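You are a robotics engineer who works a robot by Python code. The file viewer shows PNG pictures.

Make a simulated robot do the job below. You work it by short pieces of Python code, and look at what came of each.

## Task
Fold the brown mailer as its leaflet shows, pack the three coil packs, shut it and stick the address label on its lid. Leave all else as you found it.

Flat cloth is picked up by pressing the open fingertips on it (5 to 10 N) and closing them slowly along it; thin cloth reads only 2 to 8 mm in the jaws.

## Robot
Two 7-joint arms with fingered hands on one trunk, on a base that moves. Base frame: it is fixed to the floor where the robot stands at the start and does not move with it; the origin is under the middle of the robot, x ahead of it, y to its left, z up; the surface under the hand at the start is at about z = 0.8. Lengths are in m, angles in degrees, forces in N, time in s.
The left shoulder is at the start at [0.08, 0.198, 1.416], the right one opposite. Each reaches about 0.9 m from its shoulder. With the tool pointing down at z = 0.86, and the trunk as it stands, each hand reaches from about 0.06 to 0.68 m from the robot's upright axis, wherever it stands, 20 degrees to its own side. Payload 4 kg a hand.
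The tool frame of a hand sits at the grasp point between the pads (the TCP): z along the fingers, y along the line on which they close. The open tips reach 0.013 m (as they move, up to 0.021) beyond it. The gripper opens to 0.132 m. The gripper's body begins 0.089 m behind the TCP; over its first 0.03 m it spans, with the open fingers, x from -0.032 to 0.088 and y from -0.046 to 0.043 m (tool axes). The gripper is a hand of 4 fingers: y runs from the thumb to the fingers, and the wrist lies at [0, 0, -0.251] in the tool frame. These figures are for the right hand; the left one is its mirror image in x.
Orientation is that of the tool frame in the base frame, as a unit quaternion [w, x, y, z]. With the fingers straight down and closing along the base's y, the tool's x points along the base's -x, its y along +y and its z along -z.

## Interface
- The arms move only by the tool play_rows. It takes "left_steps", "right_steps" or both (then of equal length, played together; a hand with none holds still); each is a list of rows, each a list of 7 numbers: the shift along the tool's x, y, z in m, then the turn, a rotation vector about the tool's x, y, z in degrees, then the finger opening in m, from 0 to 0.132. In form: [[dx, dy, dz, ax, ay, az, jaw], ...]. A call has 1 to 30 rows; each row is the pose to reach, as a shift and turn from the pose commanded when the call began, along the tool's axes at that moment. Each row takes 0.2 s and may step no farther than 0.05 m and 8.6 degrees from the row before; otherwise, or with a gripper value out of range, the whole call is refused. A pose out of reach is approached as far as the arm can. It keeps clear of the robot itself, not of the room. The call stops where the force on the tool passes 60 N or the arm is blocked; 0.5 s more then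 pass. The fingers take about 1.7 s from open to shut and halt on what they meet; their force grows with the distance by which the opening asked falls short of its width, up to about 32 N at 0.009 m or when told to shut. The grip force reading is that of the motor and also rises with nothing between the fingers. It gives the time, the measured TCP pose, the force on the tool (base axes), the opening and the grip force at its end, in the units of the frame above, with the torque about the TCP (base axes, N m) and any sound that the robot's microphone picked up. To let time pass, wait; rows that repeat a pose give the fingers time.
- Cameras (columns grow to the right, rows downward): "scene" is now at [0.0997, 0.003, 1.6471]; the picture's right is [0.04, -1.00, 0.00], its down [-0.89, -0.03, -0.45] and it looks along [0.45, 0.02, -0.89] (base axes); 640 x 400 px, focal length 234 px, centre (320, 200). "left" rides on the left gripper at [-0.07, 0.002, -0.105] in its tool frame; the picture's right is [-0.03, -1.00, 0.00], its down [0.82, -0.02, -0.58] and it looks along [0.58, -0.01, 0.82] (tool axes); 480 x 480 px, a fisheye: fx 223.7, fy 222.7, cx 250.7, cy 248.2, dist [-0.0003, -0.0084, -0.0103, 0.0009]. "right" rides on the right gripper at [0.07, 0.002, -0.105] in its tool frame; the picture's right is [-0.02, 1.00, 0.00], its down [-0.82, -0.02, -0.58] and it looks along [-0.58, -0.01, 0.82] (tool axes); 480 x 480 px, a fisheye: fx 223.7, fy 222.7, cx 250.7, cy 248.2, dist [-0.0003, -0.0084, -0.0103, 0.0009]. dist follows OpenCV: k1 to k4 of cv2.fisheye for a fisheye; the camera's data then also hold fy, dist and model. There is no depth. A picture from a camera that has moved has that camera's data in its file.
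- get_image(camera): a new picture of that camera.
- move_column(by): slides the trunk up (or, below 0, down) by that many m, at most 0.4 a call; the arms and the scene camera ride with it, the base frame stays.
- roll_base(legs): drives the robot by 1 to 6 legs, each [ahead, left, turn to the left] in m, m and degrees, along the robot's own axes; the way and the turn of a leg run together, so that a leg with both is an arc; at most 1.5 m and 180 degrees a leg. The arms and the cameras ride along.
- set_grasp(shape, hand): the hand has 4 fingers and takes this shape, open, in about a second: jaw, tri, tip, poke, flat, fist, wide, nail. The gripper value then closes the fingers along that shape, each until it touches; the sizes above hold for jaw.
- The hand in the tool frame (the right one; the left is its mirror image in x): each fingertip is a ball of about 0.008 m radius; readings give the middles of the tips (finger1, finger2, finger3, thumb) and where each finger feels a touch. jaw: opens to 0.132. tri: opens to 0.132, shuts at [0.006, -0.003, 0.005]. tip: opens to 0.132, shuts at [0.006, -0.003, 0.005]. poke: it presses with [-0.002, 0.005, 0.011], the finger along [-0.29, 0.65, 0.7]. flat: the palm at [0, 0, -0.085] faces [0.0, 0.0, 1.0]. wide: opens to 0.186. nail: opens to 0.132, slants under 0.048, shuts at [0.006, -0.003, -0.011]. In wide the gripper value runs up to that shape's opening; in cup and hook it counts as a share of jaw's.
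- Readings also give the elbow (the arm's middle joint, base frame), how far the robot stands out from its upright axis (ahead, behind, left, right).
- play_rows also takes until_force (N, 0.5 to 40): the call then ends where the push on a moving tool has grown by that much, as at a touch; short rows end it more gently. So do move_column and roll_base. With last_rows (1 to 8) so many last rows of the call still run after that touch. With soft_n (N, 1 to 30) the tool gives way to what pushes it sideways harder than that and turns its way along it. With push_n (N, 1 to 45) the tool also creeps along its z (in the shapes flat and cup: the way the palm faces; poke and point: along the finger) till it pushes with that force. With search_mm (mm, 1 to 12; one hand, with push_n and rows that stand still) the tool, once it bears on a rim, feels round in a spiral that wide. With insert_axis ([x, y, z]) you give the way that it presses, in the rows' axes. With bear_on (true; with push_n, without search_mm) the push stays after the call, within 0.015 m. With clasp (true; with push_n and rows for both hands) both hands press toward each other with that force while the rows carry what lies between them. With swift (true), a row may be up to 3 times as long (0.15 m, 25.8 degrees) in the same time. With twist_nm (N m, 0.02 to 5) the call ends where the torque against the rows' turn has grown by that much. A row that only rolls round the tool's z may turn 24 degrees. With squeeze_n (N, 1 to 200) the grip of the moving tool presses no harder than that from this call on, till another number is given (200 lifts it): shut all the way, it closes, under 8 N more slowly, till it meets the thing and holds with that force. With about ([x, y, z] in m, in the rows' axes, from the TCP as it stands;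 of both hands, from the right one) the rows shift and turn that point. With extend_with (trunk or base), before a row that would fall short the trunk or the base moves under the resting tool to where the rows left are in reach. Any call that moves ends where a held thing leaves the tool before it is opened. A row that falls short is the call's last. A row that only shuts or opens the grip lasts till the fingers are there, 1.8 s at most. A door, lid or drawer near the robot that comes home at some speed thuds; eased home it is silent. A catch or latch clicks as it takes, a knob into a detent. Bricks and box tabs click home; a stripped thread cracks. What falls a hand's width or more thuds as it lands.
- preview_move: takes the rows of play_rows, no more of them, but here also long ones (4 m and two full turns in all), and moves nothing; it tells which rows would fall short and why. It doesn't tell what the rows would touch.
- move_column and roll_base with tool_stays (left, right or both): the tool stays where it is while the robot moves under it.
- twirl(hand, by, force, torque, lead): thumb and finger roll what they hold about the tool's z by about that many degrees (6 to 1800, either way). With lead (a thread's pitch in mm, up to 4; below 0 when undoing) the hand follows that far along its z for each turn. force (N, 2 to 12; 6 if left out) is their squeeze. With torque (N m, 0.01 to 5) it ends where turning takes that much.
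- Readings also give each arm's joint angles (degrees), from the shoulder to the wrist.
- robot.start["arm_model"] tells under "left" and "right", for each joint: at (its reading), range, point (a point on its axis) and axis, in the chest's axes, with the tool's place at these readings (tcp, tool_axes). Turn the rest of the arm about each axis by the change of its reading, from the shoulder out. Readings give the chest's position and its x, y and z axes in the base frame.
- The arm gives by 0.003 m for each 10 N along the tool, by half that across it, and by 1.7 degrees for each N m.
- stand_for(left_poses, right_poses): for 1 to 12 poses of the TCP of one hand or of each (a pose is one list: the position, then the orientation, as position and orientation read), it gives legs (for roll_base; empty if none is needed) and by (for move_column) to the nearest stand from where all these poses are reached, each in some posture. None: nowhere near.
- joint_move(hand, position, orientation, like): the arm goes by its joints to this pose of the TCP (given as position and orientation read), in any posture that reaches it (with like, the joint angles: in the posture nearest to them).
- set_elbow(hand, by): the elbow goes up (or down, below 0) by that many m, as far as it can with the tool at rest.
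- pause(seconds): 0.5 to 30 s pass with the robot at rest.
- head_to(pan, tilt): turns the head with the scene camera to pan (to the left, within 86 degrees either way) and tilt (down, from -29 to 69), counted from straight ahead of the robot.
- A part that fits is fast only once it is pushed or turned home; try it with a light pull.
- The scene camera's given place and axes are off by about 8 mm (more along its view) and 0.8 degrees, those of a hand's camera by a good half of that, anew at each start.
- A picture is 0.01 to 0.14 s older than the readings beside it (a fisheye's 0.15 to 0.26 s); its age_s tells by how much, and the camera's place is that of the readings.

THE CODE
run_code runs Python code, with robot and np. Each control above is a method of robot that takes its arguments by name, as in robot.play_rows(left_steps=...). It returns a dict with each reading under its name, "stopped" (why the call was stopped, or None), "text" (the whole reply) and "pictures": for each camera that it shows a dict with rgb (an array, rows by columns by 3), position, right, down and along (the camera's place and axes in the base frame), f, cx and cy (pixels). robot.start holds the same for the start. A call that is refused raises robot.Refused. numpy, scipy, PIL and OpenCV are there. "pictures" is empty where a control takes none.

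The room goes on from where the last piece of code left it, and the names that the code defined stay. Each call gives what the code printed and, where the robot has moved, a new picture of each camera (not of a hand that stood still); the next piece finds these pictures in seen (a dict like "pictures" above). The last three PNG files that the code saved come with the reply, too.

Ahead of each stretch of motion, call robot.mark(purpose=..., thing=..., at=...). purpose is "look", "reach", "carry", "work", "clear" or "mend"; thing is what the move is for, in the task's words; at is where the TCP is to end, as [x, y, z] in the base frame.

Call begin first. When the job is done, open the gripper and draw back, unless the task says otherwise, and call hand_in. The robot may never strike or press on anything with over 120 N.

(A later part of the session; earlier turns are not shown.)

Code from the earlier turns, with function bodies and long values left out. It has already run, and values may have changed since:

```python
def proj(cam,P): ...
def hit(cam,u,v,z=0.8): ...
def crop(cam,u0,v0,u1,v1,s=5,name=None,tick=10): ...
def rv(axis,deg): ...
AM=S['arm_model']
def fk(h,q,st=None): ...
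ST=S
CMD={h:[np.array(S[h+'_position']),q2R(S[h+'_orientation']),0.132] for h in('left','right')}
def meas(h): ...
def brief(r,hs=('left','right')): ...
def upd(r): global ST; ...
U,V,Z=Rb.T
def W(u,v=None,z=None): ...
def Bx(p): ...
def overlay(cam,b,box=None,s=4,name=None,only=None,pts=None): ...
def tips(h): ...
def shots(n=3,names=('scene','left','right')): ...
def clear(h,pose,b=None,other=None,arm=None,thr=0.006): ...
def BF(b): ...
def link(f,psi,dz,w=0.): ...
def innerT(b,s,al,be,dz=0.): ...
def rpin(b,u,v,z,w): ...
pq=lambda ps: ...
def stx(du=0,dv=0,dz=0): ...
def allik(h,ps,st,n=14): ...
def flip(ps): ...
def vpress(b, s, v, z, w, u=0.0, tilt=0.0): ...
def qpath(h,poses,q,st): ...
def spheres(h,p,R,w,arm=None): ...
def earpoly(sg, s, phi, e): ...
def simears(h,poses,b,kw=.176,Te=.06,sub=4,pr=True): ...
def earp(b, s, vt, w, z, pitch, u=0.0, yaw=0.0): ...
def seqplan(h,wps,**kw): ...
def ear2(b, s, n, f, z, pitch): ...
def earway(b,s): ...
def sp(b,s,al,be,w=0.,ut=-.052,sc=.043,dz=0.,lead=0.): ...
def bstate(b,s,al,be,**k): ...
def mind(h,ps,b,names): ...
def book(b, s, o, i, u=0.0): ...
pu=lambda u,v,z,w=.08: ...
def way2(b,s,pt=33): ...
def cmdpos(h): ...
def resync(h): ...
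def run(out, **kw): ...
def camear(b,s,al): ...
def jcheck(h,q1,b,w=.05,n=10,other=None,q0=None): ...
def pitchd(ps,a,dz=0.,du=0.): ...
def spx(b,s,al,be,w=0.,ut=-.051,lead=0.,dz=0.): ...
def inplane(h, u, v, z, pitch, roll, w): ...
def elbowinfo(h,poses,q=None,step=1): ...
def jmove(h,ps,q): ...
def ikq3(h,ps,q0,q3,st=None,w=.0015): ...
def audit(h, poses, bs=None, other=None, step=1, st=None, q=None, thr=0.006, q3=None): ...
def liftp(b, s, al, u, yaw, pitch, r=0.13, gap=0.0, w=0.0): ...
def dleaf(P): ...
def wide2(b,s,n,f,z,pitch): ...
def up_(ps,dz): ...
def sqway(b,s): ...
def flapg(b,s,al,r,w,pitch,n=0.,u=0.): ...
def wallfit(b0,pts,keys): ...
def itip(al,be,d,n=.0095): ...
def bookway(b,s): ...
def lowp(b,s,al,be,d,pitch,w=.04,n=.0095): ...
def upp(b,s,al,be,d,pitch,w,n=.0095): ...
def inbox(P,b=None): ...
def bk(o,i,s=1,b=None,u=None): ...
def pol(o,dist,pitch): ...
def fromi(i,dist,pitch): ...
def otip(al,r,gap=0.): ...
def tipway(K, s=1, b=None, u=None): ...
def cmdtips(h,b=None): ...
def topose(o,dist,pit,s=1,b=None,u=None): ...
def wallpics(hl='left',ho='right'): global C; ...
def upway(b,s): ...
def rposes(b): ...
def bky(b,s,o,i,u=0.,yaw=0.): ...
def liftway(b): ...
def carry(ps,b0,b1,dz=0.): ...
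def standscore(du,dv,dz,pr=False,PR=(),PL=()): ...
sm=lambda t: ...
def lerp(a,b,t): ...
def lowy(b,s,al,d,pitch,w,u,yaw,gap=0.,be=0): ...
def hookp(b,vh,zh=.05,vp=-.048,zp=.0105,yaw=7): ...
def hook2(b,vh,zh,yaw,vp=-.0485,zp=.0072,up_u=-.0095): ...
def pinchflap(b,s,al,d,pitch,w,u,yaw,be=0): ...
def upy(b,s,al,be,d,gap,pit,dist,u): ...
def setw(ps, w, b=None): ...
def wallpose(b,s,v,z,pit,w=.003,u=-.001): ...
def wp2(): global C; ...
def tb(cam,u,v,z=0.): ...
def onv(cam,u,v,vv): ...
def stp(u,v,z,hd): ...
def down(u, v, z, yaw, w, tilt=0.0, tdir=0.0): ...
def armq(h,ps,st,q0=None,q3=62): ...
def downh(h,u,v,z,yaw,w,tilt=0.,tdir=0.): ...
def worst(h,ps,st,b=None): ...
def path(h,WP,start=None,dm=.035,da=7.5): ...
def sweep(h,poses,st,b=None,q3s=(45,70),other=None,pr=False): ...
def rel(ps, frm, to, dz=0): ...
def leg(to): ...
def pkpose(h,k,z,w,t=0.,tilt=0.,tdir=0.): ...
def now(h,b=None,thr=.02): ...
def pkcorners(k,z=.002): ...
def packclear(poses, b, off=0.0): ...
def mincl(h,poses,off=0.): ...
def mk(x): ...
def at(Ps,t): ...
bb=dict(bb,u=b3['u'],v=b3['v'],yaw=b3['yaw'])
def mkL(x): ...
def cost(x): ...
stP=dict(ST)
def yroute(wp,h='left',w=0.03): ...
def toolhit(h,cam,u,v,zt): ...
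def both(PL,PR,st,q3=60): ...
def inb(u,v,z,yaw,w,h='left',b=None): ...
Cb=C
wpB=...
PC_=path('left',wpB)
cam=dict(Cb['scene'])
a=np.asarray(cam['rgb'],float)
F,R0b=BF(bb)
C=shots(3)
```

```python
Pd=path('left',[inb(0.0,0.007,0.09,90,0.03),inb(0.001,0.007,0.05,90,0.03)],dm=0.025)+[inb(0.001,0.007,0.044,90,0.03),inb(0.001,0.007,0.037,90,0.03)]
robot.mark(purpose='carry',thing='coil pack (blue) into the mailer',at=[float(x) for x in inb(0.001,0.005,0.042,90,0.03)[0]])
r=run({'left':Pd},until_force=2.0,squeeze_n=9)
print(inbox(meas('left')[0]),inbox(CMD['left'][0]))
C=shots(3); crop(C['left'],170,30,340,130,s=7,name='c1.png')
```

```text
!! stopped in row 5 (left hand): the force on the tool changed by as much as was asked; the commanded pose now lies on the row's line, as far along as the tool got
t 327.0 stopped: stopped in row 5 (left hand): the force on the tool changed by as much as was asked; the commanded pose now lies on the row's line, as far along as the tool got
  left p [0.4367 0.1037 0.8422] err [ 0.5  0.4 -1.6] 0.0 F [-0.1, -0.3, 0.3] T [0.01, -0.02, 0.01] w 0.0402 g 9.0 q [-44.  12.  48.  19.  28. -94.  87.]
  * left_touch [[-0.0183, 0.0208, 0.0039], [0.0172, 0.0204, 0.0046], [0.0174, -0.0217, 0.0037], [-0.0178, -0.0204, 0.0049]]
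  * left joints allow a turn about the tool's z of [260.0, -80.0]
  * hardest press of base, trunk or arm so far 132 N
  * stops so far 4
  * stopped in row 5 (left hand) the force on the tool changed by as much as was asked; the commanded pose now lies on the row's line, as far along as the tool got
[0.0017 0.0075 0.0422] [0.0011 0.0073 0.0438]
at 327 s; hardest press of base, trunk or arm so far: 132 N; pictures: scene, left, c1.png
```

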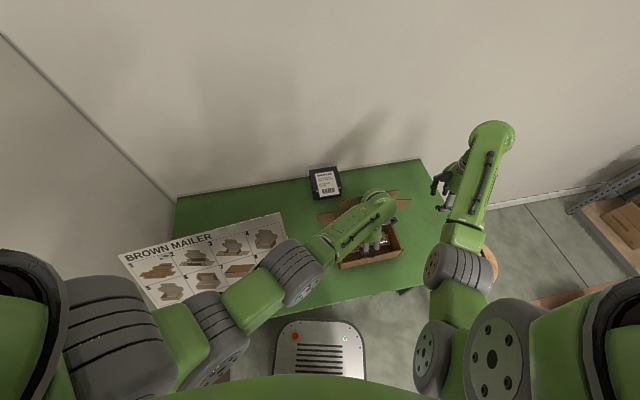

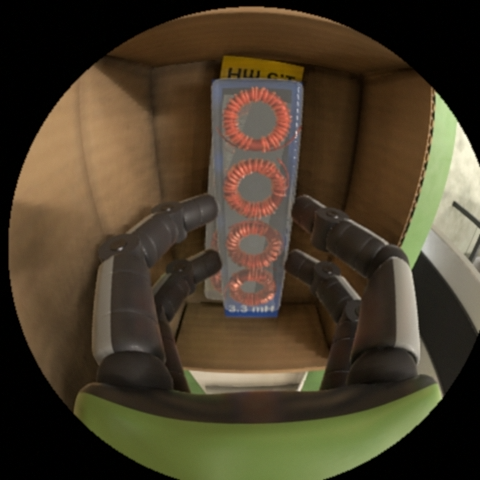

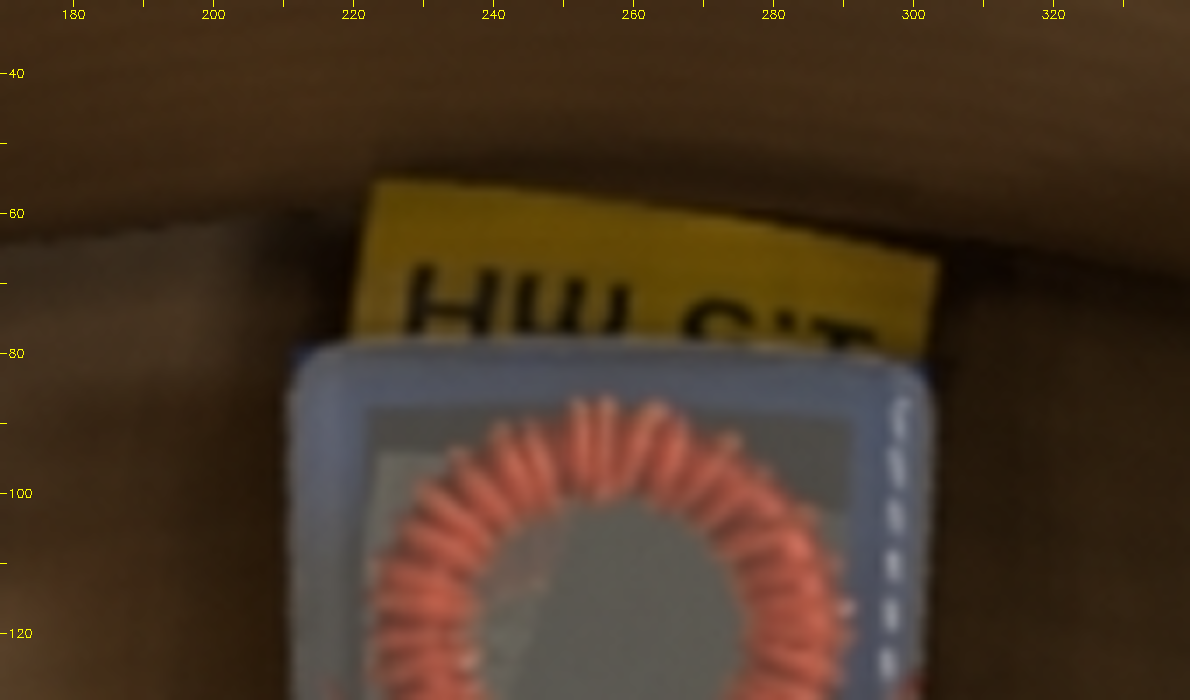

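```python
crop(C['left'],180,170,320,330,s=6,name='c1.png')
zt=0.0422
for nm_,uv,z in [('yel hdr back',(223,55.5),.016),('yel hdr front',(303.5,66.5),.016),('yel far back',(205,298),.016),('yel mid back',(207,200),.016),('blue near b',(211.5,79),.028),('blue near f',(303,82),.028),('blue far b',(225,316),.028),('blue far f',(278,316.5),.028),
                 ('floor RB',(153,68),.003),('floor RF',(360,79),.003),('floor LB',(187,302),.003),('floor LF',(316,304),.003)]:
    print(nm_,toolhit('left',C['left'],*uv,zt-z).round(4))
print([np.round(meas('left')[1].T@(np.array(t)-meas('left')[0]),4) if abs(t[2])>0.3 else t for t in (tips('left') if not isinstance(tips('left'),dict) else tips('left').values())])
```

```text
yel hdr back [-0.1051  0.0215  0.0262]
yel hdr front [-0.1006 -0.0221  0.0262]
yel far back [0.0758 0.0426 0.0262]
yel mid back [-0.0156  0.0323  0.0262]
blue near b [-0.0887  0.0256  0.0142]
blue near f [-0.0888 -0.0195  0.0142]
blue far b [0.0853 0.0245 0.0142]
blue far f [ 0.0855 -0.0214  0.0142]
floor RB [-0.1061  0.0673  0.0392]
floor RF [-0.1033 -0.0631  0.0392]
floor LB [0.0979 0.0655 0.0392]
floor LF [ 0.0995 -0.0647  0.0392]
[array([-0.0185,  0.0274,  0.004 ]), array([0.0178, 0.0257, 0.0039]), array([ 0.0185, -0.0268,  0.0038]), array([-0.0187, -0.0275,  0.0044])]
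at 327 s; hardest press of base, trunk or arm so far: 132 N; pictures: c1.png
```

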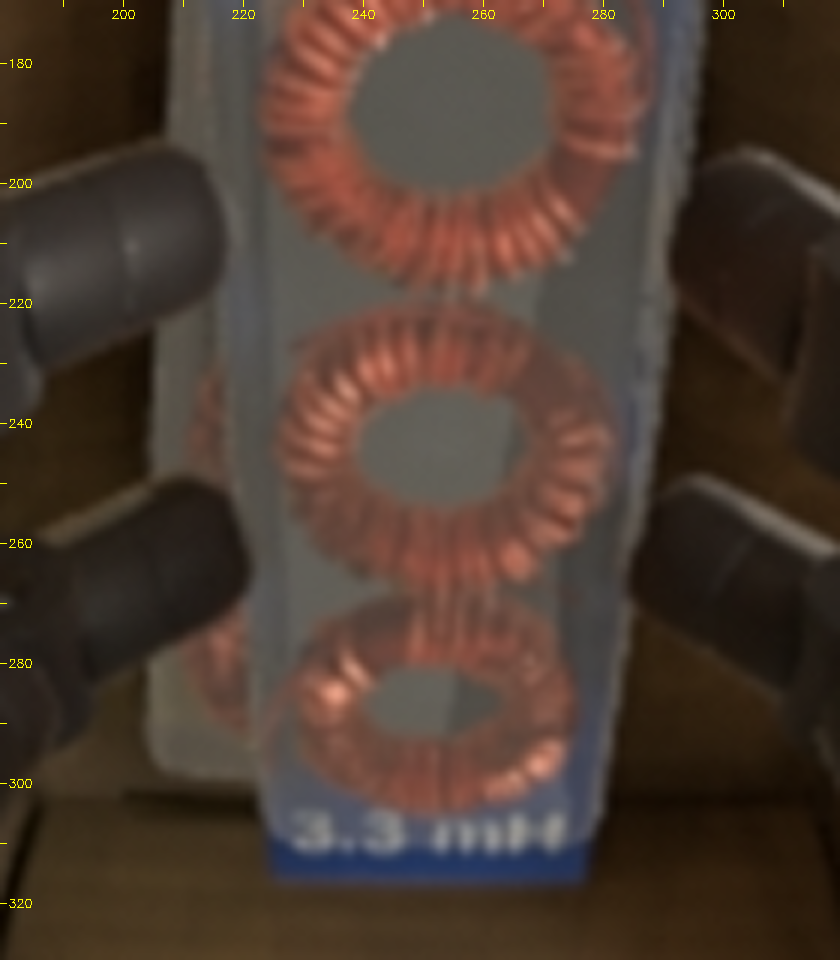

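```python
bb['v']=bb['v']+0.004; print(inbox(meas('left')[0]))
def lidF(b,phi):
    F,R0=BF(b); f=np.radians(phi)
    es=R0@np.array([-np.sin(f),0,np.cos(f)]); en=R0@np.array([-np.cos(f),0,-np.sin(f)]); ev=R0@np.array([0,1.,0])
    return F(0.07,0,0.072),es,ev,en
print([np.round(x,3) for x in lidF(bb,0)], BF(bb)[1].round(3), U.round(3), Bx(lidF(bb,0)[0]))
def camR(h,z,c):
    z=z/np.linalg.norm(z); c=c-z*(c@z); c/=np.linalg.norm(c); x=-c if h=='left' else c
    return np.c_[x,np.cross(z,x),z]
def flap(h,b,phi,al,s,hh,psi,w,cs=1,off=0.0):
    sg=1 if h=='left' else -1; H,es,ev,en=lidF(b,phi); a=np.radians(al); p=np.radians(psi)
    eh=sg*np.cos(a)*ev+np.sin(a)*en; em=-sg*np.sin(a)*ev+np.cos(a)*en
    z=-(np.cos(p)*es+np.sin(p)*eh); c=cs*(-np.sin(p)*es+np.cos(p)*eh)
    P=H+sg*0.1*ev+s*es+hh*eh+off*em
    return (P-0.004*z,camR(h,z,c),w)
def tuckP(b,phi,be,d,off,v=0):
    H,es,ev,en=lidF(b,phi); a=np.radians(be)
    return H+0.135*es+d*(np.cos(a)*es+np.sin(a)*en)+off*(np.sin(a)*es-np.cos(a)*en)+v*ev
def pitched(h,b,P,tilt,cdir,w,front=True):
    # hand leaning `tilt` toward the robot, jaw along box u, camera toward cdir*V; P = middle of the front (or back) pair of tips
    F,R0=BF(b); t=np.radians(tilt); z=R0@np.array([np.sin(t),0,-np.cos(t)]); j=R0@np.array([np.cos(t),0,np.sin(t)])
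    return (P+(1 if front else -1)*(w/2+0.008)*j-0.005*z,camR(h,z,cdir*(R0@np.array([0,1.,0]))),w)
KL=[flap('left',bb,3,0,.092,.042,0,0.0),flap('left',bb,3,50,.092,.042,0,0),flap('left',bb,5,95,.092,.042,0,0),flap('left',bb,42,95,.092,.042,0,0)]
KT={c:[pitched('left',bb,tuckP(bb,42,be,.052,.009,0.03),tl,c,.08) for be,tl in ((0,10),(55,15))]+[pitched('left',bb,tuckP(bb,65,107,.04,.009,0.03),20,c,.06)] for c in (1,-1)}
KR={c:[flap('right',bb,3,0,.088,.043,30,0.0,c),flap('right',bb,3,50,.088,.043,30,0,c),flap('right',bb,5,95,.088,.043,30,0,c),flap('right',bb,42,95,.088,.043,30,0,c)] for c in (1,-1)}
KS=[downh('right',0.16,0.11,0.04,0,0.0)]
def qs(h,K,st,q3=55):
    q=np.array([0,0,60,50,55,-130,-30.]); o=[]
    for k in K:
        best=None
        for q7 in (q[6],-120,0,120):
            q0=q.copy(); q0[6]=q7
            qq,e=ikq3(h,k,q0,q3,st)
            if best is None or e<best[1]-0.05: best=(qq,e)
            if best[1]<0.05: break
        q=best[0]; o.append(' '.join('%d'%x for x in q)+('' if best[1]<0.05 else ' E%.1f'%best[1]))
    return ' | '.join(o)
print([ (j['range']) for j in AM['left']] if isinstance(AM['left'],list) else AM['left'].keys())
for st_ in [(-0.45,0.115,0.6,0),(-0.52,0.115,0.53,0),(-0.52,0.115,0.6,0),(-0.58,0.115,0.5,0)]:
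    st=stp(*st_); print(st_)
    print(' L ',qs('left',KL,st)); print(' T+',qs('left',KT[1],st)); print(' T-',qs('left',KT[-1],st))
    print(' R+',qs('right',KR[1],st)); print(' R-',qs('right',KR[-1],st)); print(' S ',qs('right',KS,st))
```

```text
[0.0016 0.0035 0.0422]
[array([0.504, 0.117, 0.872]), array([0., 0., 1.]), array([-0.243,  0.97 ,  0.   ]), array([-0.97 , -0.243,  0.   ])] [[ 0.97  -0.243  0.   ]
 [ 0.243  0.97   0.   ]
 [ 0.     0.     1.   ]] [0.972 0.233 0.   ] [0.1299 0.1199 0.072 ]
dict_keys(['at', 'range', 'point', 'axis', 'slides', 'tcp', 'tool_axes'])
(-0.45, 0.115, 0.6, 0)
 L  -5 5 54 43 43 -125 -129 | -8 -1 55 53 47 -131 -73 | -12 -4 55 57 45 -129 -25 | -22 -44 54 82 -1 -64 -38
 T+ -22 -4 54 70 53 -145 -100 | -25 -16 54 77 39 -129 -109 | -27 -24 54 70 21 -100 -121
 T- -22 -4 55 70 53 -145 79 | -25 -16 54 77 39 -129 70 | -27 -24 54 70 21 -100 58
 R+ 7 6 54 33 70 -119 -145 | 1 -23 55 74 49 -96 -101 | -20 -29 54 79 11 -87 -39 | -34 -48 54 63 -76 -39 22
 R- 7 6 54 33 70 -119 34 | 1 -23 55 74 49 -96 78 | -20 -29 55 79 11 -87 140 | -34 -48 54 63 -76 -39 -157
 S  -19 53 2 11 22 -80 -47
(-0.52, 0.115, 0.53, 0)
 L  -5 27 54 19 41 -122 -132 | -7 17 55 35 48 -133 -73 | -10 13 55 41 48 -134 -23 | -17 -29 54 81 9 -79 -43
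 T+ -19 13 54 54 59 -151 -98 | -21 1 54 66 47 -139 -106 | -23 -9 54 64 28 -112 -121
 T- -19 13 55 54 59 -151 81 | -21 1 54 66 47 -139 73 | -23 -9 54 64 28 -112 58
 R+ 6 30 54 5 67 -112 -150 | 1 -5 55 65 53 -106 -94 | -17 -12 55 73 18 -99 -39 | -25 -41 54 71 -52 -34 -10
 R- 6 30 55 5 67 -112 29 | 1 -5 55 65 53 -106 85 | -17 -12 55 73 18 -99 140 | -25 -41 54 71 -52 -34 169
 S  -17 68 -12 18 24 -84 -47 E1.9
(-0.52, 0.115, 0.6, 0)
 L  -5 28 54 3 31 -101 -142 | -7 15 55 25 37 -114 -84 | -10 11 55 33 37 -115 -34 | -17 -30 54 69 2 -63 -44
 T+ -19 7 54 50 44 -130 -113 | -21 -3 54 60 35 -120 -117 | -23 -11 54 54 20 -95 -127
 T- -19 7 55 50 44 -130 66 | -21 -3 54 60 35 -120 62 | -23 -11 54 54 20 -95 52
 R+ 6 34 44 2 61 -100 -161 | 1 -8 55 55 47 -91 -105 | -17 -15 55 63 11 -83 -43 | -25 -36 54 53 -78 -30 15
 R- 6 34 44 2 61 -100 18 | 1 -8 55 55 47 -91 74 | -17 -15 55 63 11 -83 136 | -25 -36 55 53 -78 -30 -164
 S  -17 62 -12 18 20 -72 -52 E3.8
(-0.58, 0.115, 0.5, 0)
 L  -4 56 33 2 34 -108 -140 | -6 41 52 2 37 -113 -85 | -9 32 55 13 39 -118 -34 | -15 -17 55 72 12 -82 -45
 T+ -17 28 54 32 48 -137 -111 | -19 14 55 49 44 -133 -112 | -20 3 54 51 28 -110 -124
 T- -17 29 55 32 48 -136 68 | -19 14 55 49 44 -133 67 | -20 3 54 51 28 -110 55
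 R+ 6 62 20 2 63 -105 -156 | 0 8 55 48 52 -104 -96 | -14 0 55 59 19 -98 -42 | -20 -31 54 67 -39 -34 -25
 R- 6 62 20 2 63 -105 23 | 0 8 55 48 52 -104 83 | -14 0 55 60 19 -98 137 | -20 -31 54 67 -39 -34 154
 S  -16 71 -12 18 23 -80 -50 E4.8
at 327 s; hardest press of base, trunk or arm so far: 132 N; pictures: none, as the robot has not moved
```

```python
def sidegrip(b,v,z,pitch,w,c=1):
    F,R0=BF(b); t=np.radians(pitch); zz=R0@np.array([0,np.cos(t),-np.sin(t)])
    return (F(0,v,z),camR('right',zz,c*Z),w)
def fwd(h,u,v,z,pitch,w,c,yaw=0):
    t=np.radians(pitch); Rz=rv((0,0,1),yaw); zz=Rz@(np.cos(t)*U-np.sin(t)*Z)
    return (W(u,v,z),camR(h,zz,Rz@(c*V)),w)
KL=[flap('left',bb,3,0,.092,.042,0,0.0),flap('left',bb,3,50,.092,.042,0,0),flap('left',bb,5,95,.092,.042,0,0),flap('left',bb,37,95,.092,.042,0,0)]
KT={c:[pitched('left',bb,tuckP(bb,37,be,.052,.009,0.03),tl,c,.08) for be,tl in ((0,12),(55,18))]+[pitched('left',bb,tuckP(bb,65,107,.04,.009,0.0),22,c,.06)] for c in (1,-1)}
KR={c:[flap('right',bb,3,0,.088,.043,30,0.0,c),flap('right',bb,3,50,.088,.043,30,0,c),flap('right',bb,5,95,.088,.043,30,0,c),flap('right',bb,37,95,.088,.043,30,0,c)] for c in (1,-1)}
KS={c:[sidegrip(bb,-0.085,0.04,40,0.14,c)] for c in (1,-1)}
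KA={c:[fwd('left',0.275,0.2,0.085,35,0.0,c),fwd('left',0.0,0.1,0.085,35,0.0,c)] for c in (1,-1)}
print(AM['left']['range'])
for st_ in [(-0.54,0.115,0.52,0),(-0.56,0.115,0.50,0),(-0.56,0.08,0.5,0),(-0.56,0.115,0.45,0)]:
    st=stp(*st_); print(st_)
    print(' L ',qs('left',KL,st)); print(' T+',qs('left',KT[1],st))
    print(' R+',qs('right',KR[1],st)); print(' S+',qs('right',KS[1],st),' S-',qs('right',KS[-1],st)); print(' A+',qs('left',KA[1],st),' A-',qs('left',KA[-1],st))
```

```text
[[-107.0, 107.0], [-66.0, 124.0], [-26.0, 95.0], [2.0, 147.0], [-164.0, 164.0], [-164.0, 164.0], [-172.0, 172.0]]
(-0.54, 0.115, 0.52, 0)
 L  -5 36 54 3 36 -113 -137 | -6 23 55 26 45 -128 -76 | -10 19 55 34 46 -130 -26 | -15 -20 54 77 16 -90 -42
 T+ -18 20 54 47 52 -144 -105 | -21 6 54 63 44 -137 -109 | -26 -4 54 59 25 -109 -119
 R+ 6 39 47 2 65 -110 -152 | 1 -1 55 60 53 -106 -94 | -16 -8 55 69 19 -99 -40 | -22 -36 54 74 -31 -41 -29
 S+ 8 32 34 2 80 -99 8  S- 8 32 34 2 80 -99 -171
 A+ -11 33 36 2 -23 -23 -139 | -39 -28 55 68 -22 -64 -111  A- -11 33 36 2 -23 -23 40 | -39 -28 55 68 -22 -64 68
(-0.56, 0.115, 0.5, 0)
 L  -4 46 46 2 36 -112 -137 | -6 31 55 16 43 -124 -79 | -10 25 55 26 44 -128 -28 | -14 -15 54 75 18 -93 -42
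 T+ -18 26 54 39 51 -141 -107 | -20 11 55 58 45 -137 -109 | -25 0 54 55 26 -111 -120
 R+ 6 49 37 2 65 -110 -152 | 1 4 55 55 53 -107 -93 | -15 -3 55 65 20 -101 -40 | -21 -33 54 74 -25 -43 -34
 S+ 7 39 28 2 80 -100 10  S- 7 39 28 2 80 -100 -169
 A+ -11 40 29 2 -21 -23 -141 | -37 -25 55 69 -19 -65 -115  A- -11 40 29 2 -21 -23 38 | -37 -25 55 69 -19 -65 64
(-0.56, 0.08, 0.5, 0)
 L  -1 45 47 2 36 -112 -141 | -3 30 55 18 44 -125 -81 | -6 24 55 28 46 -130 -30 | -9 -17 54 77 21 -93 -47
 T+ -14 24 54 43 54 -145 -108 | -16 9 55 61 48 -139 -111 | -21 -2 54 60 28 -112 -123
 R+ 3 47 39 2 64 -108 -150 | -3 4 55 55 51 -105 -90 | -19 -1 55 62 17 -101 -36 | -27 -30 54 71 -30 -47 -26
 S+ 4 36 31 2 80 -97 11  S- 4 36 31 2 80 -97 -168
 A+ -7 37 34 2 -13 -23 -151 | -32 -29 55 73 -16 -62 -121  A- -7 37 34 2 -13 -23 28 | -32 -29 55 73 -16 -62 58
(-0.56, 0.115, 0.45, 0)
 L  -4 48 49 2 40 -120 -133 | -6 34 55 19 50 -135 -71 | -10 29 55 29 52 -139 -20 | -14 -12 55 80 24 -105 -38
 T+ -18 31 54 39 60 -153 -98 | -20 16 55 59 56 -151 -99 | -25 3 54 60 33 -122 -114
 R+ 6 50 43 2 69 -117 -145 | 1 8 55 59 59 -117 -85 | -15 0 55 69 25 -112 -36 | -21 -32 54 83 -17 -52 -39
 S+ 7 31 44 2 83 -107 19  S- 7 31 44 2 83 -107 -160
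 A+ -11 34 44 2 -12 -32 -146 | -37 -24 55 77 -12 -74 -118  A- -11 34 44 2 -12 -32 33 | -37 -24 55 77 -12 -74 61
at 327 s; hardest press of base, trunk or arm so far: 132 N; pictures: none, as the robot has not moved
```

```python
c0=Bx(ST['chest position']); print(c0)
K=[inb(0.002,0.0,0.046,90,0.03),inb(0.002,-0.06,0.024,90,0.049),inb(0.002,-0.05,0.125,90,0.049)]
for dz in (0,-0.06,-0.10):
    st=stx(0,0,dz); print(dz,qs('left',K,st,50)); sweep('left',K,st,bb,q3s=(30,50))
pr,Rr,wr=CMD['right']; print(clear('right',(pr-Z*0.10,Rr,wr),bb,thr=0.04))
A,ra,na=spheres('left',*K[1],fk('left',ikq3('left',K[1],np.array(ST['left_joint angles'],float),45,stx(0,0,-0.1))[0],stx(0,0,-0.1))[2])
B,rb_,nb=spheres('right',pr-Z*0.10,Rr,wr,fk('right',ST['right_joint angles'],stx(0,0,-0.1))[2])
D=np.linalg.norm(A[:,None]-B[None],axis=2)-ra[:,None]-rb_[None]; j=np.unravel_index(D.argmin(),D.shape); print(D.min(),na[j[0]],nb[j[1]])
```

```text
[-0.3213  0.368   0.6054]
0 -44 13 49 14 27 -92 86 | -47 45 13 6 21 -77 84 | -46 22 49 13 32 -103 94
q3 30: q1 -47..-44 q2>=16 q6>=-116 q7 84..100 e0.0 leaf 152@0 {'lid/mid': (0, 2), 'base/tip': (8, 1), 'front/mid': (4, 1), 'back/mid': (0, 1)}
q3 50: q1 -47..-44 q2>=13 q6>=-103 q7 84..94 e0.0 leaf 166@0 {'lid/mid': (0, 2), 'base/tip': (8, 1), 'front/mid': (4, 1), 'back/mid': (0, 1)}
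-0.06 -44 8 50 33 36 -112 95 | -47 32 40 2 26 -89 88 | -46 20 50 27 41 -121 103
q3 30: q1 -47..-44 q2>=14 q6>=-133 q7 93..110 e0.0 leaf 132@0 {'lid/mid': (0, 2), 'base/tip': (8, 1), 'front/mid': (4, 1), 'back/mid': (0, 1)}
q3 50: q1 -47..-44 q2>=8 q6>=-121 q7 88..103 e0.0 leaf 143@0 {'lid/mid': (0, 2), 'base/tip': (8, 1), 'front/mid': (4, 1), 'back/mid': (0, 1)}
-0.1 -44 8 50 40 43 -123 101 | -47 27 49 3 29 -97 92 | -46 21 50 33 48 -132 110
q3 30: q1 -47..-44 q2>=15 q6>=-145 q7 99..119 e0.0 leaf 113@0 {'lid/mid': (0, 2), 'base/tip': (8, 1), 'front/mid': (4, 1), 'back/mid': (0, 1)}
q3 50: q1 -47..-44 q2>=8 q6>=-132 q7 92..110 e0.0 leaf 129@0 {'lid/mid': (0, 2), 'base/tip': (8, 1), 'front/mid': (4, 1), 'back/mid': (0, 1)}
[]
0.037888737677409176 wrist fore
at 327 s; hardest press of base, trunk or arm so far: 132 N; pictures: none, as the robot has not moved
```

```python
tgt=inb(0.0015,-0.0045,0.048,90,0.03)
robot.mark(purpose='mend',thing='coil packs: line blue up over yellow, which slid against the wall',at=[float(x) for x in tgt[0]])
pr,Rr,wr=CMD['right']
r=run({'left':[inb(0.0015,0.002,0.047,90,0.03),tgt],'right':[(pr-V*0.015,Rr,wr),(pr-V*0.03,Rr,wr)]},squeeze_n=9)
r=robot.move_column(by=-0.10,tool_stays='left'); upd(r); brief(r)
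print(inbox(meas('left')[0]),Bx(meas('right')[0]),Bx(ST['chest position']))
```

```text
t 328.0 stopped: None
  left p [0.4393 0.095  0.8471] err [ 0.8 -0.9 -0.9] 0.2 F [0.6, 0.7, -0.4] T [-0.02, 0.0, 0.0] w 0.0402 g 9.4 q [-45.  15.  47.  18.  28. -94.  88.]
  right p [ 0.5166 -0.1453  1.0206] err [0.5 2.2 0.6] 0.2 F [-0.7, 0.2, -0.2] T [0.01, -0.01, 0.02] w 0.0349 g 0.0 q [  24.    6.   54.   53.   61. -149. -148.]
  * left_touch [[-0.0177, 0.0213, 0.0039], [0.0179, 0.021, 0.0037], [0.0179, -0.0201, 0.0046], [-0.019, -0.0217, 0.0056]]
  * left joints allow a turn about the tool's z of [260.0, -80.0]
  * right joints allow a turn about the tool's z of [340.0, -30.0]
  * hardest press of base, trunk or arm so far 132 N
  * stops so far 4
t 331.6 stopped: None
  left p [0.4392 0.0948 0.8478] err [ 0.7 -1.1 -0.2] 0.2 F [0.5, -0.1, -0.2] T [0.03, 0.02, -0.04] w 0.0402 g 9.2 q [ -45.    9.   58.   22.   35. -108.   94.]
  right p [ 0.5157 -0.1461  0.9395] err [ -0.4   1.4 -80.5] 0.3 F [0.1, 0.5, -0.4] T [0.01, 0.0, 0.02] w 0.0349 g 0.0 q [  24.    8.   47.   58.   60. -148. -149.]
  * left_touch [[-0.0184, 0.0212, 0.0044], [0.0179, 0.0207, 0.0039], [0.0177, -0.0213, 0.0041], [-0.018, -0.0208, 0.0054]]
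  * right hand out of reach, approached as far as the arm can row 1
  * hardest press of base, trunk or arm so far 132 N
  * stops so far 4
[ 0.0019 -0.0057  0.0478] [ 0.08   -0.1386  0.1395] [-0.3211  0.3691  0.5386]
at 332 s; hardest press of base, trunk or arm so far: 132 N; pictures: scene, right, left
```

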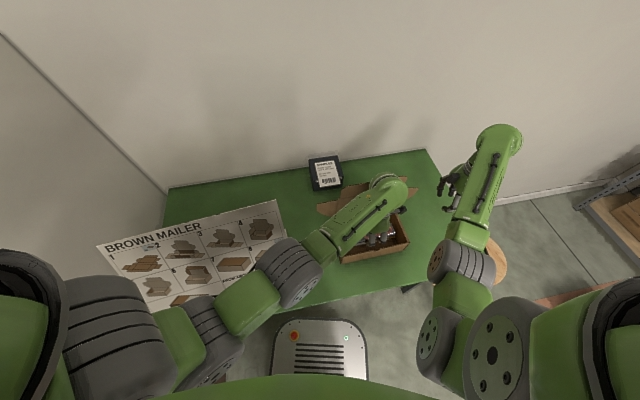

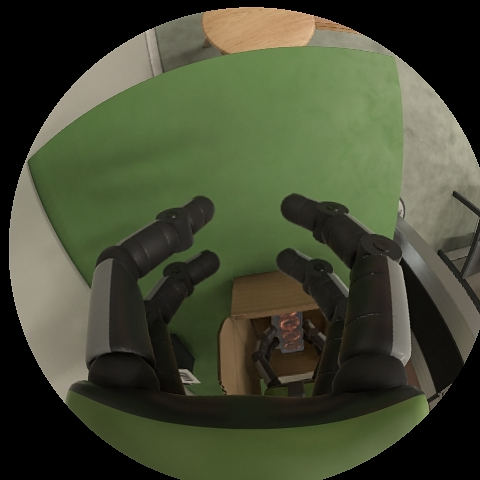

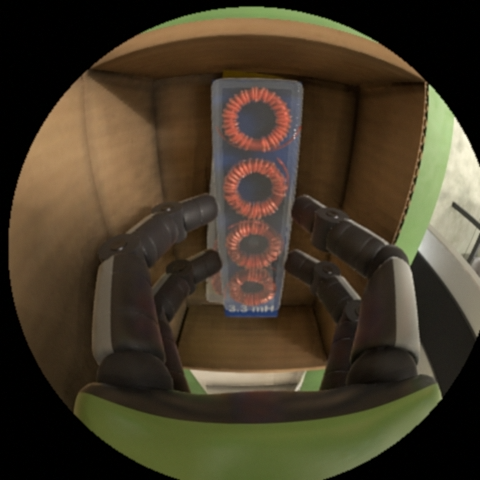

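```python
resync('right'); print(Bx(CMD['right'][0]), np.round(np.array(cmdpos('left'))-CMD['left'][0],4) if np.shape(cmdpos('left'))==(3,) else cmdpos('left'))
P1=[inb(0.0013,-0.0045,0.0435,90,0.03),inb(0.0013,-0.0045,0.0435,90,0.049),inb(0.0013,-0.0045,0.0435,90,0.049)]+[inb(0.0013,v,0.0435,90,0.049) for v in (-0.012,-0.026,-0.042,-0.054,-0.06)]
robot.mark(purpose='mend',thing='yellow coil pack: draw it off the right wall',at=[float(x) for x in inb(0.0013,-0.06,0.025,90,0.049)[0]])
r=run({'left':P1},squeeze_n=9)
print(inbox(meas('left')[0]))
```

```text
[ 0.0801 -0.139   0.1391] [-0.0003 -0.0006 -0.0002]
t 334.2 stopped: None
  left p [0.4502 0.0419 0.8441] err [-1.7 -0.1  0.6] 0.2 F [0.3, 0.6, 0.2] T [-0.06, 0.01, -0.02] w 0.0487 g 0.1 q [ -48.   28.   41.   15.   31. -101.   94.]
  * left joints allow a turn about the tool's z of [270.0, -80.0]
  * hardest press of base, trunk or arm so far 132 N
  * stops so far 4
[-0.0003 -0.0597  0.0441]
at 334 s; hardest press of base, trunk or arm so far: 132 N; pictures: scene, left
```

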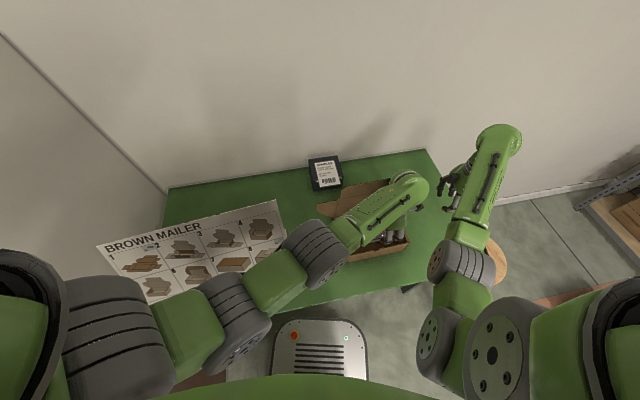

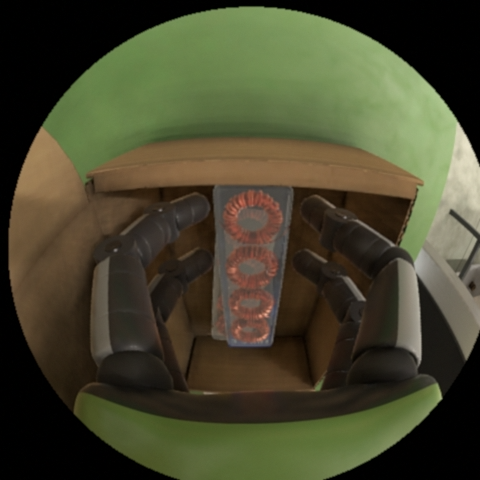

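```python
C=shots(3); crop(C['left'],180,170,330,355,s=6,name='c1.png')
print([np.round(meas('left')[1].T@(np.array(t)-meas('left')[0]),4) for t in tips('left')])
p_,R_=meas('left')[:2]
for t in tips('left'): print(np.round(proj(C['left'],np.array(t)),1))
```

```text
[array([-0.0177,  0.0322,  0.0051]), array([0.0183, 0.033 , 0.0048]), array([ 0.0174, -0.0324,  0.0046]), array([-0.018 , -0.0332,  0.006 ])]
[201.3 212.2]
[205.6 263.8]
[308.5 264.1]
[319.4 213.5]
at 334 s; hardest press of base, trunk or arm so far: 132 N; pictures: c1.png
```

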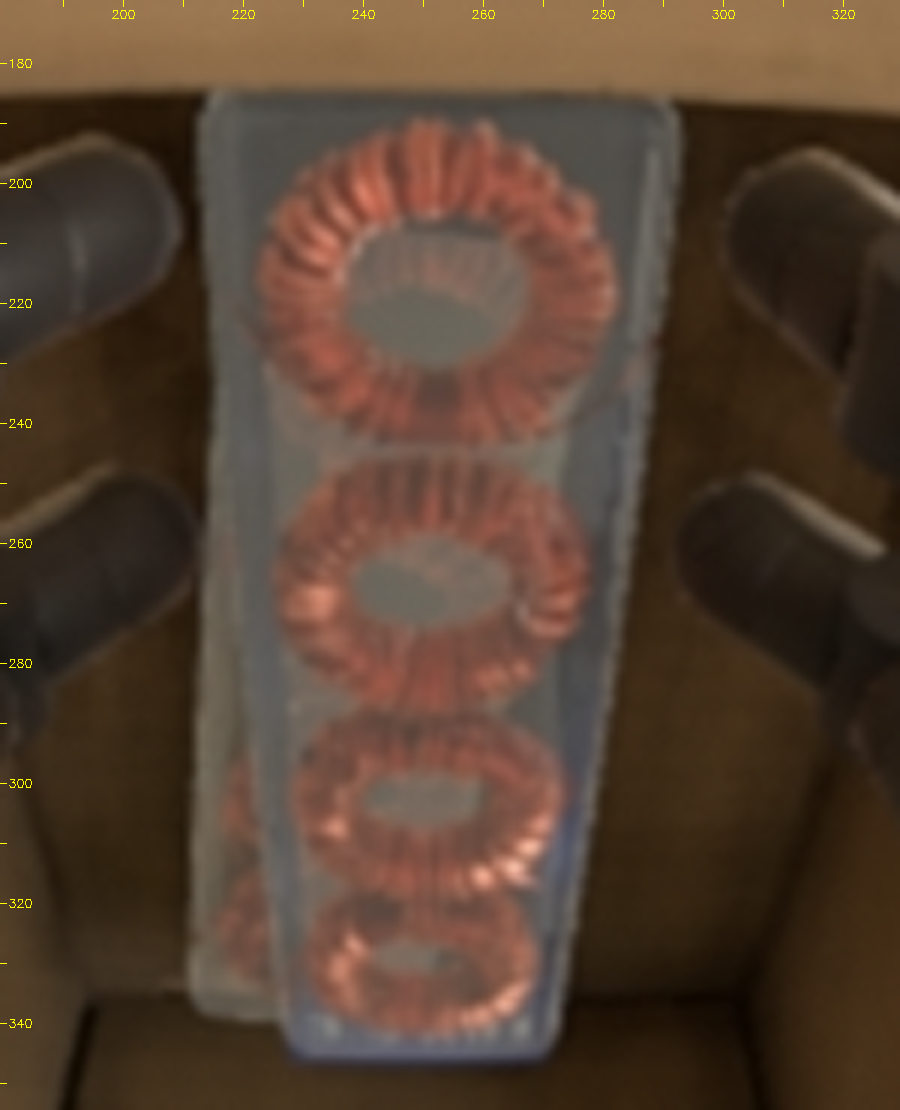

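```python
P2=[inb(0.0036,-0.06,z,90,0.049) for z in (0.041,0.033,0.0245)]
r=run({'left':P2},until_force=2.5,squeeze_n=9)
print(inbox(meas('left')[0]))
```

```text
t 335.7 stopped: None
  left p [0.4557 0.0413 0.825 ] err [ 1.6 -1.3  0.5] 0.2 F [-0.6, 0.4, -0.4] T [-0.02, 0.0, 0.0] w 0.0487 g 0.0 q [-48.  30.  36.  15.  30. -97.  92.]
  * left joints allow a turn about the tool's z of [270.0, -80.0]
  * hardest press of base, trunk or arm so far 132 N
  * stops so far 4
[ 0.0049 -0.0616  0.025 ]
at 336 s; hardest press of base, trunk or arm so far: 132 N; pictures: scene, left
```

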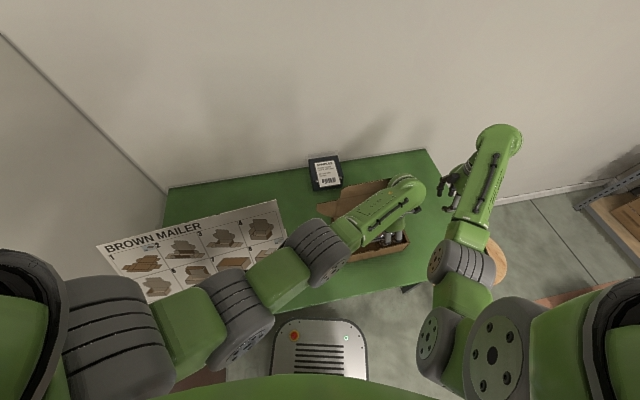

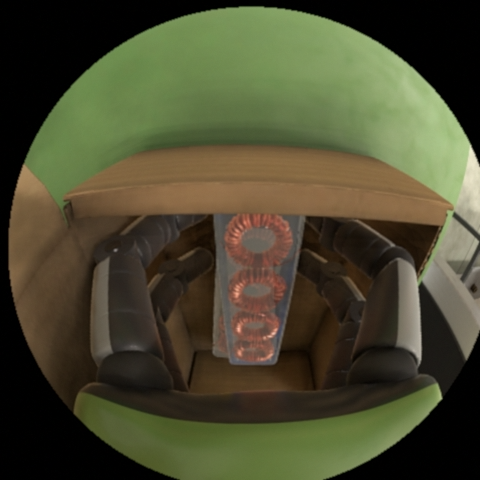

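```python
P3=[inb(0.0015,-0.06,0.0245,90,0.04),inb(0.0015,-0.06,0.0245,90,0.03),inb(0.0015,-0.06,0.0245,90,0.03),inb(0.0015,-0.057,0.0255,90,0.03),inb(0.0015,-0.053,0.0255,90,0.03),inb(0.0015,-0.0515,0.0245,90,0.03)]
r=run({'left':P3},squeeze_n=7)
print(inbox(meas('left')[0]))
C=shots(3); crop(C['left'],170,200,340,400,s=5,name='c1.png'); crop(C['scene'],310,170,430,275,s=8,name='c2.png')
```

```text
t 337.1 stopped: None
  left p [0.4487 0.0478 0.826 ] err [-1.3 -2.5  1.5] 0.3 F [-0.3, -0.2, 1.9] T [-0.09, 0.04, 0.02] w 0.04 g 6.9 q [-47.  27.  40.  16.  30. -98.  92.]
  * left_touch [[-0.0179, 0.0199, 0.0054], [0.0187, 0.022, 0.0061], [0.0175, -0.0199, 0.0047], [-0.0186, -0.0232, 0.0079]]
  * left joints allow a turn about the tool's z of [270.0, -80.0]
  * hardest press of base, trunk or arm so far 132 N
  * stops so far 4
[-0.0004 -0.0536  0.026 ]
at 337 s; hardest press of base, trunk or arm so far: 132 N; pictures: scene, left, c1.png, c2.png
```

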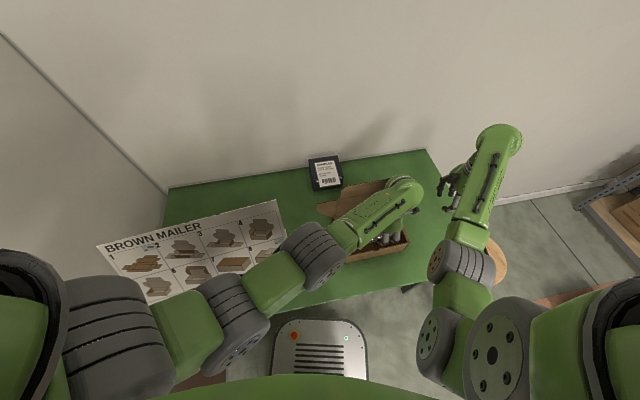

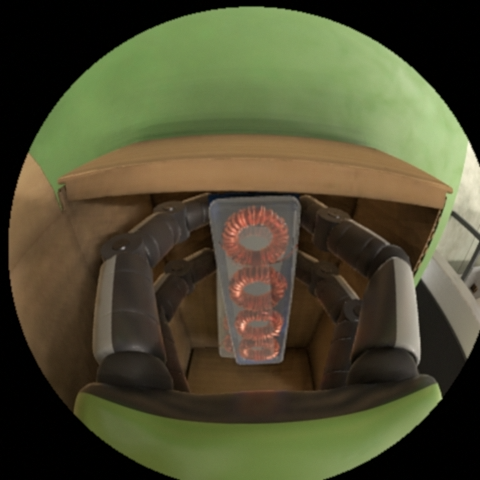

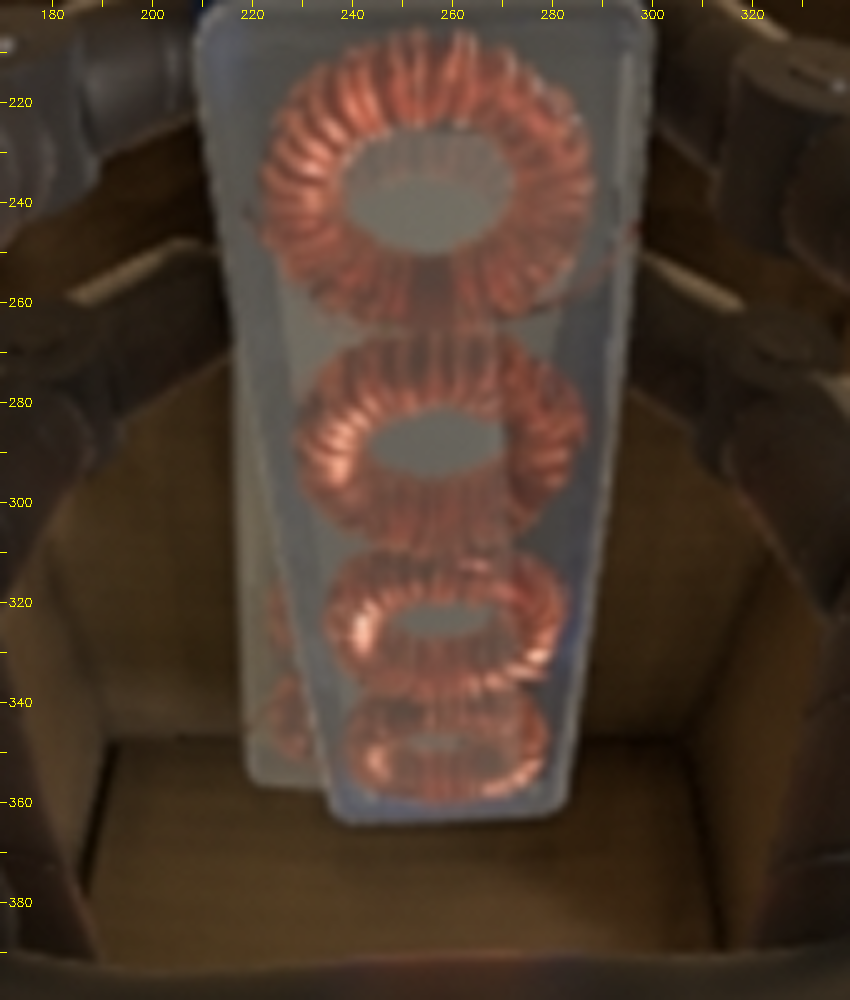

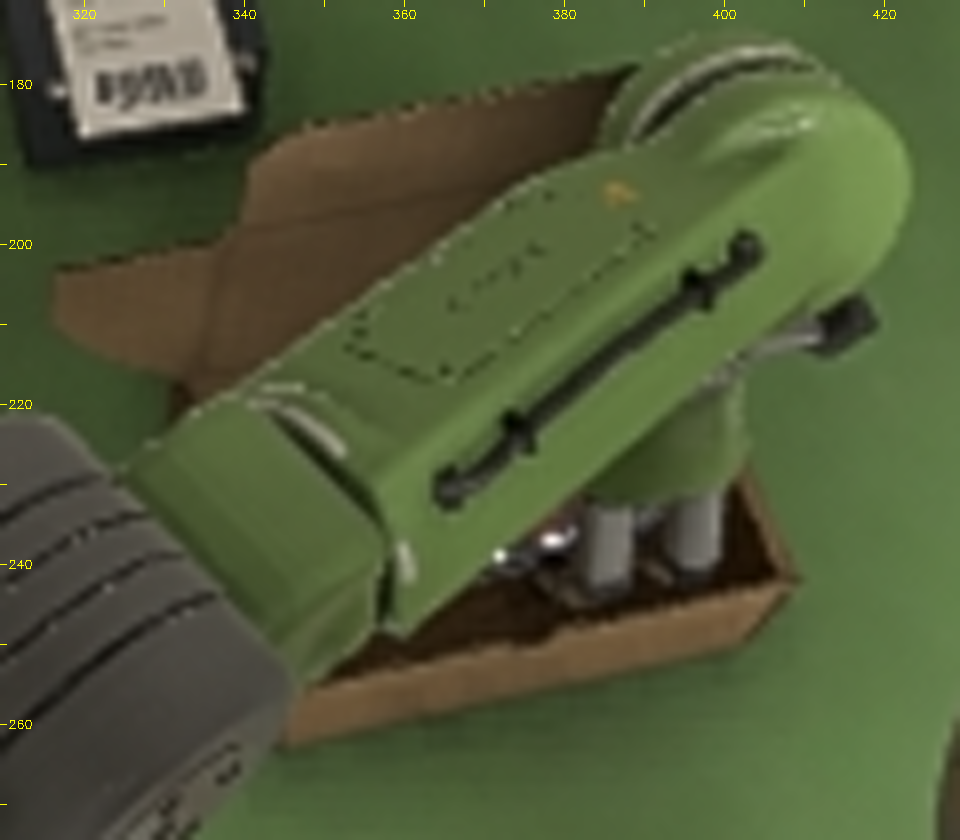

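```python
P4=[inb(0.001,-0.0515,0.0245,90,0.05)]*2+[inb(0.001,-0.0515,z,90,0.05) for z in (0.027,0.033,0.042,0.055,0.072)]+[inb(0.0,-0.05,0.095,90,0.05),inb(-0.004,-0.046,0.118,90,0.05),inb(-0.01,-0.04,0.132,90,0.05)]
robot.mark(purpose='clear',thing='coil packs, all three in the mailer',at=[float(x) for x in P4[-1][0]])
r=run({'left':P4},squeeze_n=7)
print(inbox(meas('left')[0]))
C=shots(3); crop(C['left'],130,90,380,380,s=3,name='c1.png')
```

```text
t 340.4 stopped: None
  left p [0.4363 0.0591 0.931 ] err [ 0.3  0.4 -1. ] 0.3 F [0.3, -0.5, 0.3] T [-0.01, -0.03, 0.01] w 0.0504 g 0.0 q [ -48.   16.   66.   15.   40. -118.  102.]
  * left joints allow a turn about the tool's z of [290.0, -70.0]
  * hardest press of base, trunk or arm so far 132 N
  * stops so far 4
[-0.0096 -0.0396  0.131 ]
at 340 s; hardest press of base, trunk or arm so far: 132 N; pictures: scene, left, c1.png
```

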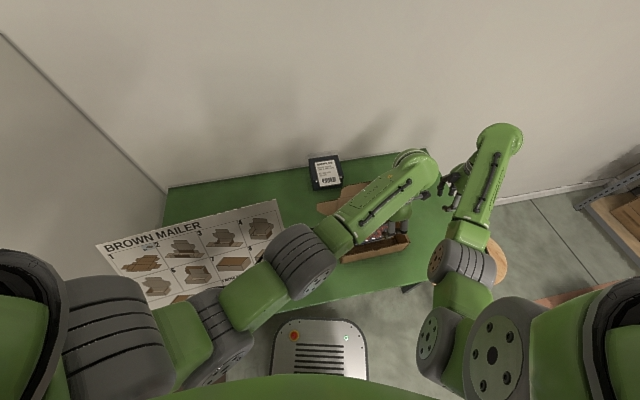

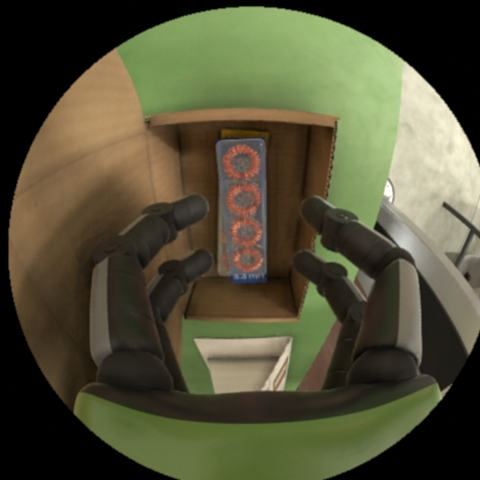

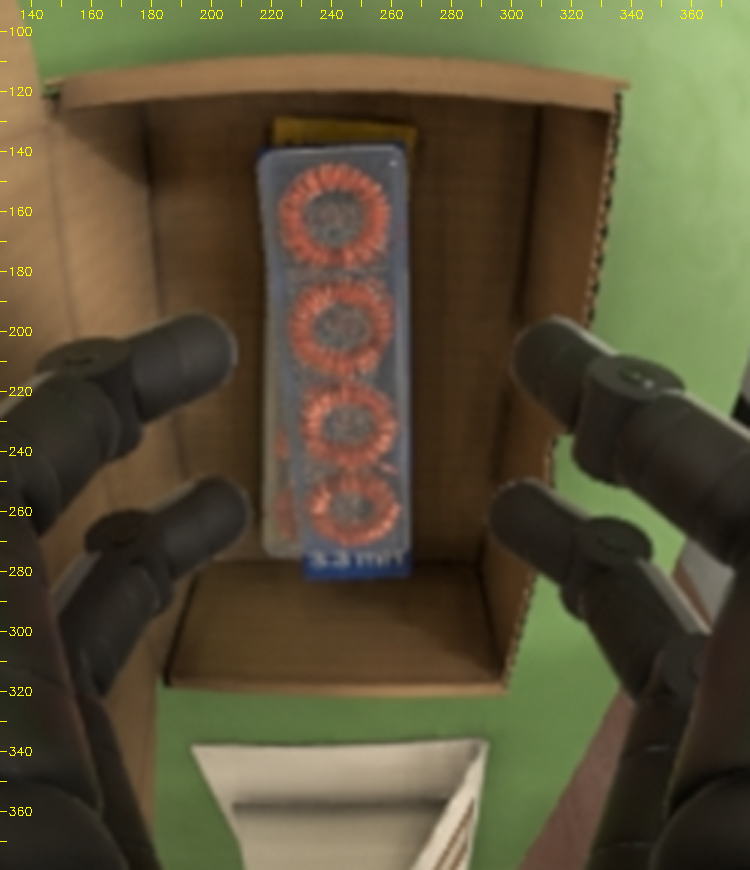

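```python
for nm_,uv,z in [('yel hdr b',(221,129),.016),('yel hdr f',(268,132),.016),('blue far b',(231,282.5),.028),('blue far f',(266,282),.028),('floor LB',(195,277),.003),('floor LF',(290,277.5),.003),('rim R in',(245,119.5),.075),('rim R out',(245,108.5),.075),('rim L in',(245,318),.075),('rim L out',(245,321.5),.075),('front R',(336,122),.072),('front L',(298,318),.072),('hinge R',(145,122),.072)]:
    print(nm_,inbox(hit(C['left'],*uv,0.8+z)).round(4))
FS=(-0.55,0.09,0.0)
print(leg(FS), Bx(np.r_[ST['robot x, y, heading'][:2],0.8]), ST['robot x, y, heading'])
fr=Bx(np.r_[ST['robot x, y, heading'][:2],0.8]); fr=(fr[0],fr[1],ST['robot x, y, heading'][2]-13.5)
for t in np.linspace(0,1,6):
    to=tuple(np.array(fr)*(1-t)+np.array(FS)*t)
    for h in ('left','right'):
        ps=rel(CMD[h],fr,to); print(round(t,1),h,Bx(ps[0]).round(3),clear(h,ps,bb,thr=0.02))
```

```text
yel hdr b [ 0.022  -0.0938  0.016 ]
yel hdr f [-0.0222 -0.0913  0.016 ]
blue far b [0.0158 0.0883 0.028 ]
blue far f [-0.0288  0.0867  0.028 ]
floor LB [0.0697 0.1034 0.003 ]
floor LF [-0.0654  0.1016  0.003 ]
rim R in [-0.0016 -0.1049  0.075 ]
rim R out [-0.0015 -0.1128  0.075 ]
rim L in [-0.0028  0.1009  0.075 ]
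rim L out [-0.0028  0.108   0.075 ]
front R [-0.0668 -0.1088  0.072 ]
front L [-0.0668  0.1061  0.072 ]
hinge R [ 0.0723 -0.1088  0.072 ]
[-0.19078036483943986, -0.30897511656525695, 14.4] [-0.3226  0.3719  0.    ] [0.0051, 0.2563, -0.9]
0.0 left [0.05  0.079 0.132] ['lid/mid 12']
0.0 right [ 0.08  -0.139  0.139] []
0.2 left [0.019 0.042 0.132] []
0.2 right [ 0.06  -0.175  0.139] []
0.4 left [-0.013  0.005  0.132] []
0.4 right [ 0.038 -0.209  0.139] []
0.6 left [-0.046 -0.031  0.132] []
0.6 right [ 0.016 -0.242  0.139] []
0.8 left [-0.081 -0.066  0.132] []
0.8 right [-0.008 -0.274  0.139] []
1.0 left [-0.116 -0.101  0.132] []
1.0 right [-0.033 -0.305  0.139] []
at 340 s; hardest press of base, trunk or arm so far: 132 N; pictures: none, as the robot has not moved
```

```python
robot.mark(purpose='reach',thing="the mailer's dust flaps (new stand)",at=[float(x) for x in rel(CMD['left'],fr,FS)[0]])
r=robot.roll_base(legs=[leg(FS)]); upd(r); resync('left'); resync('right'); brief(r)
print(Bx(np.r_[ST['robot x, y, heading'][:2],0.8]), ST['robot x, y, heading'][2]-13.5, Bx(ST['chest position']))
print(Bx(CMD['left'][0]),Bx(CMD['right'][0]))
```

```text
t 343.3 stopped: None
  left p [ 0.3179 -0.1572  0.9297] err [ 0.2 -1.8 -1.7] 0.0 F [-0.2, 0.1, 0.1] T [0.0, 0.02, -0.01] w 0.0504 g 0.1 q [ -48.   16.   66.   15.   40. -119.  102.]
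  right p [ 0.4471 -0.3358  0.9395] err [ 0.9 -1.7  0.4] 0.0 F [0.8, 0.4, -0.1] T [-0.04, -0.02, 0.0] w 0.0349 g 0.0 q [  24.    8.   48.   57.   60. -148. -148.]
  * hardest press of base, trunk or arm so far 132 N
  * stops so far 4
[-0.5507  0.0904  0.    ] 0.1999999999999993 [-0.5479  0.0842  0.5362]
[-0.1148 -0.1014  0.1314] [-0.0315 -0.3052  0.1391]
at 343 s; hardest press of base, trunk or arm so far: 132 N; pictures: scene, right, left
```

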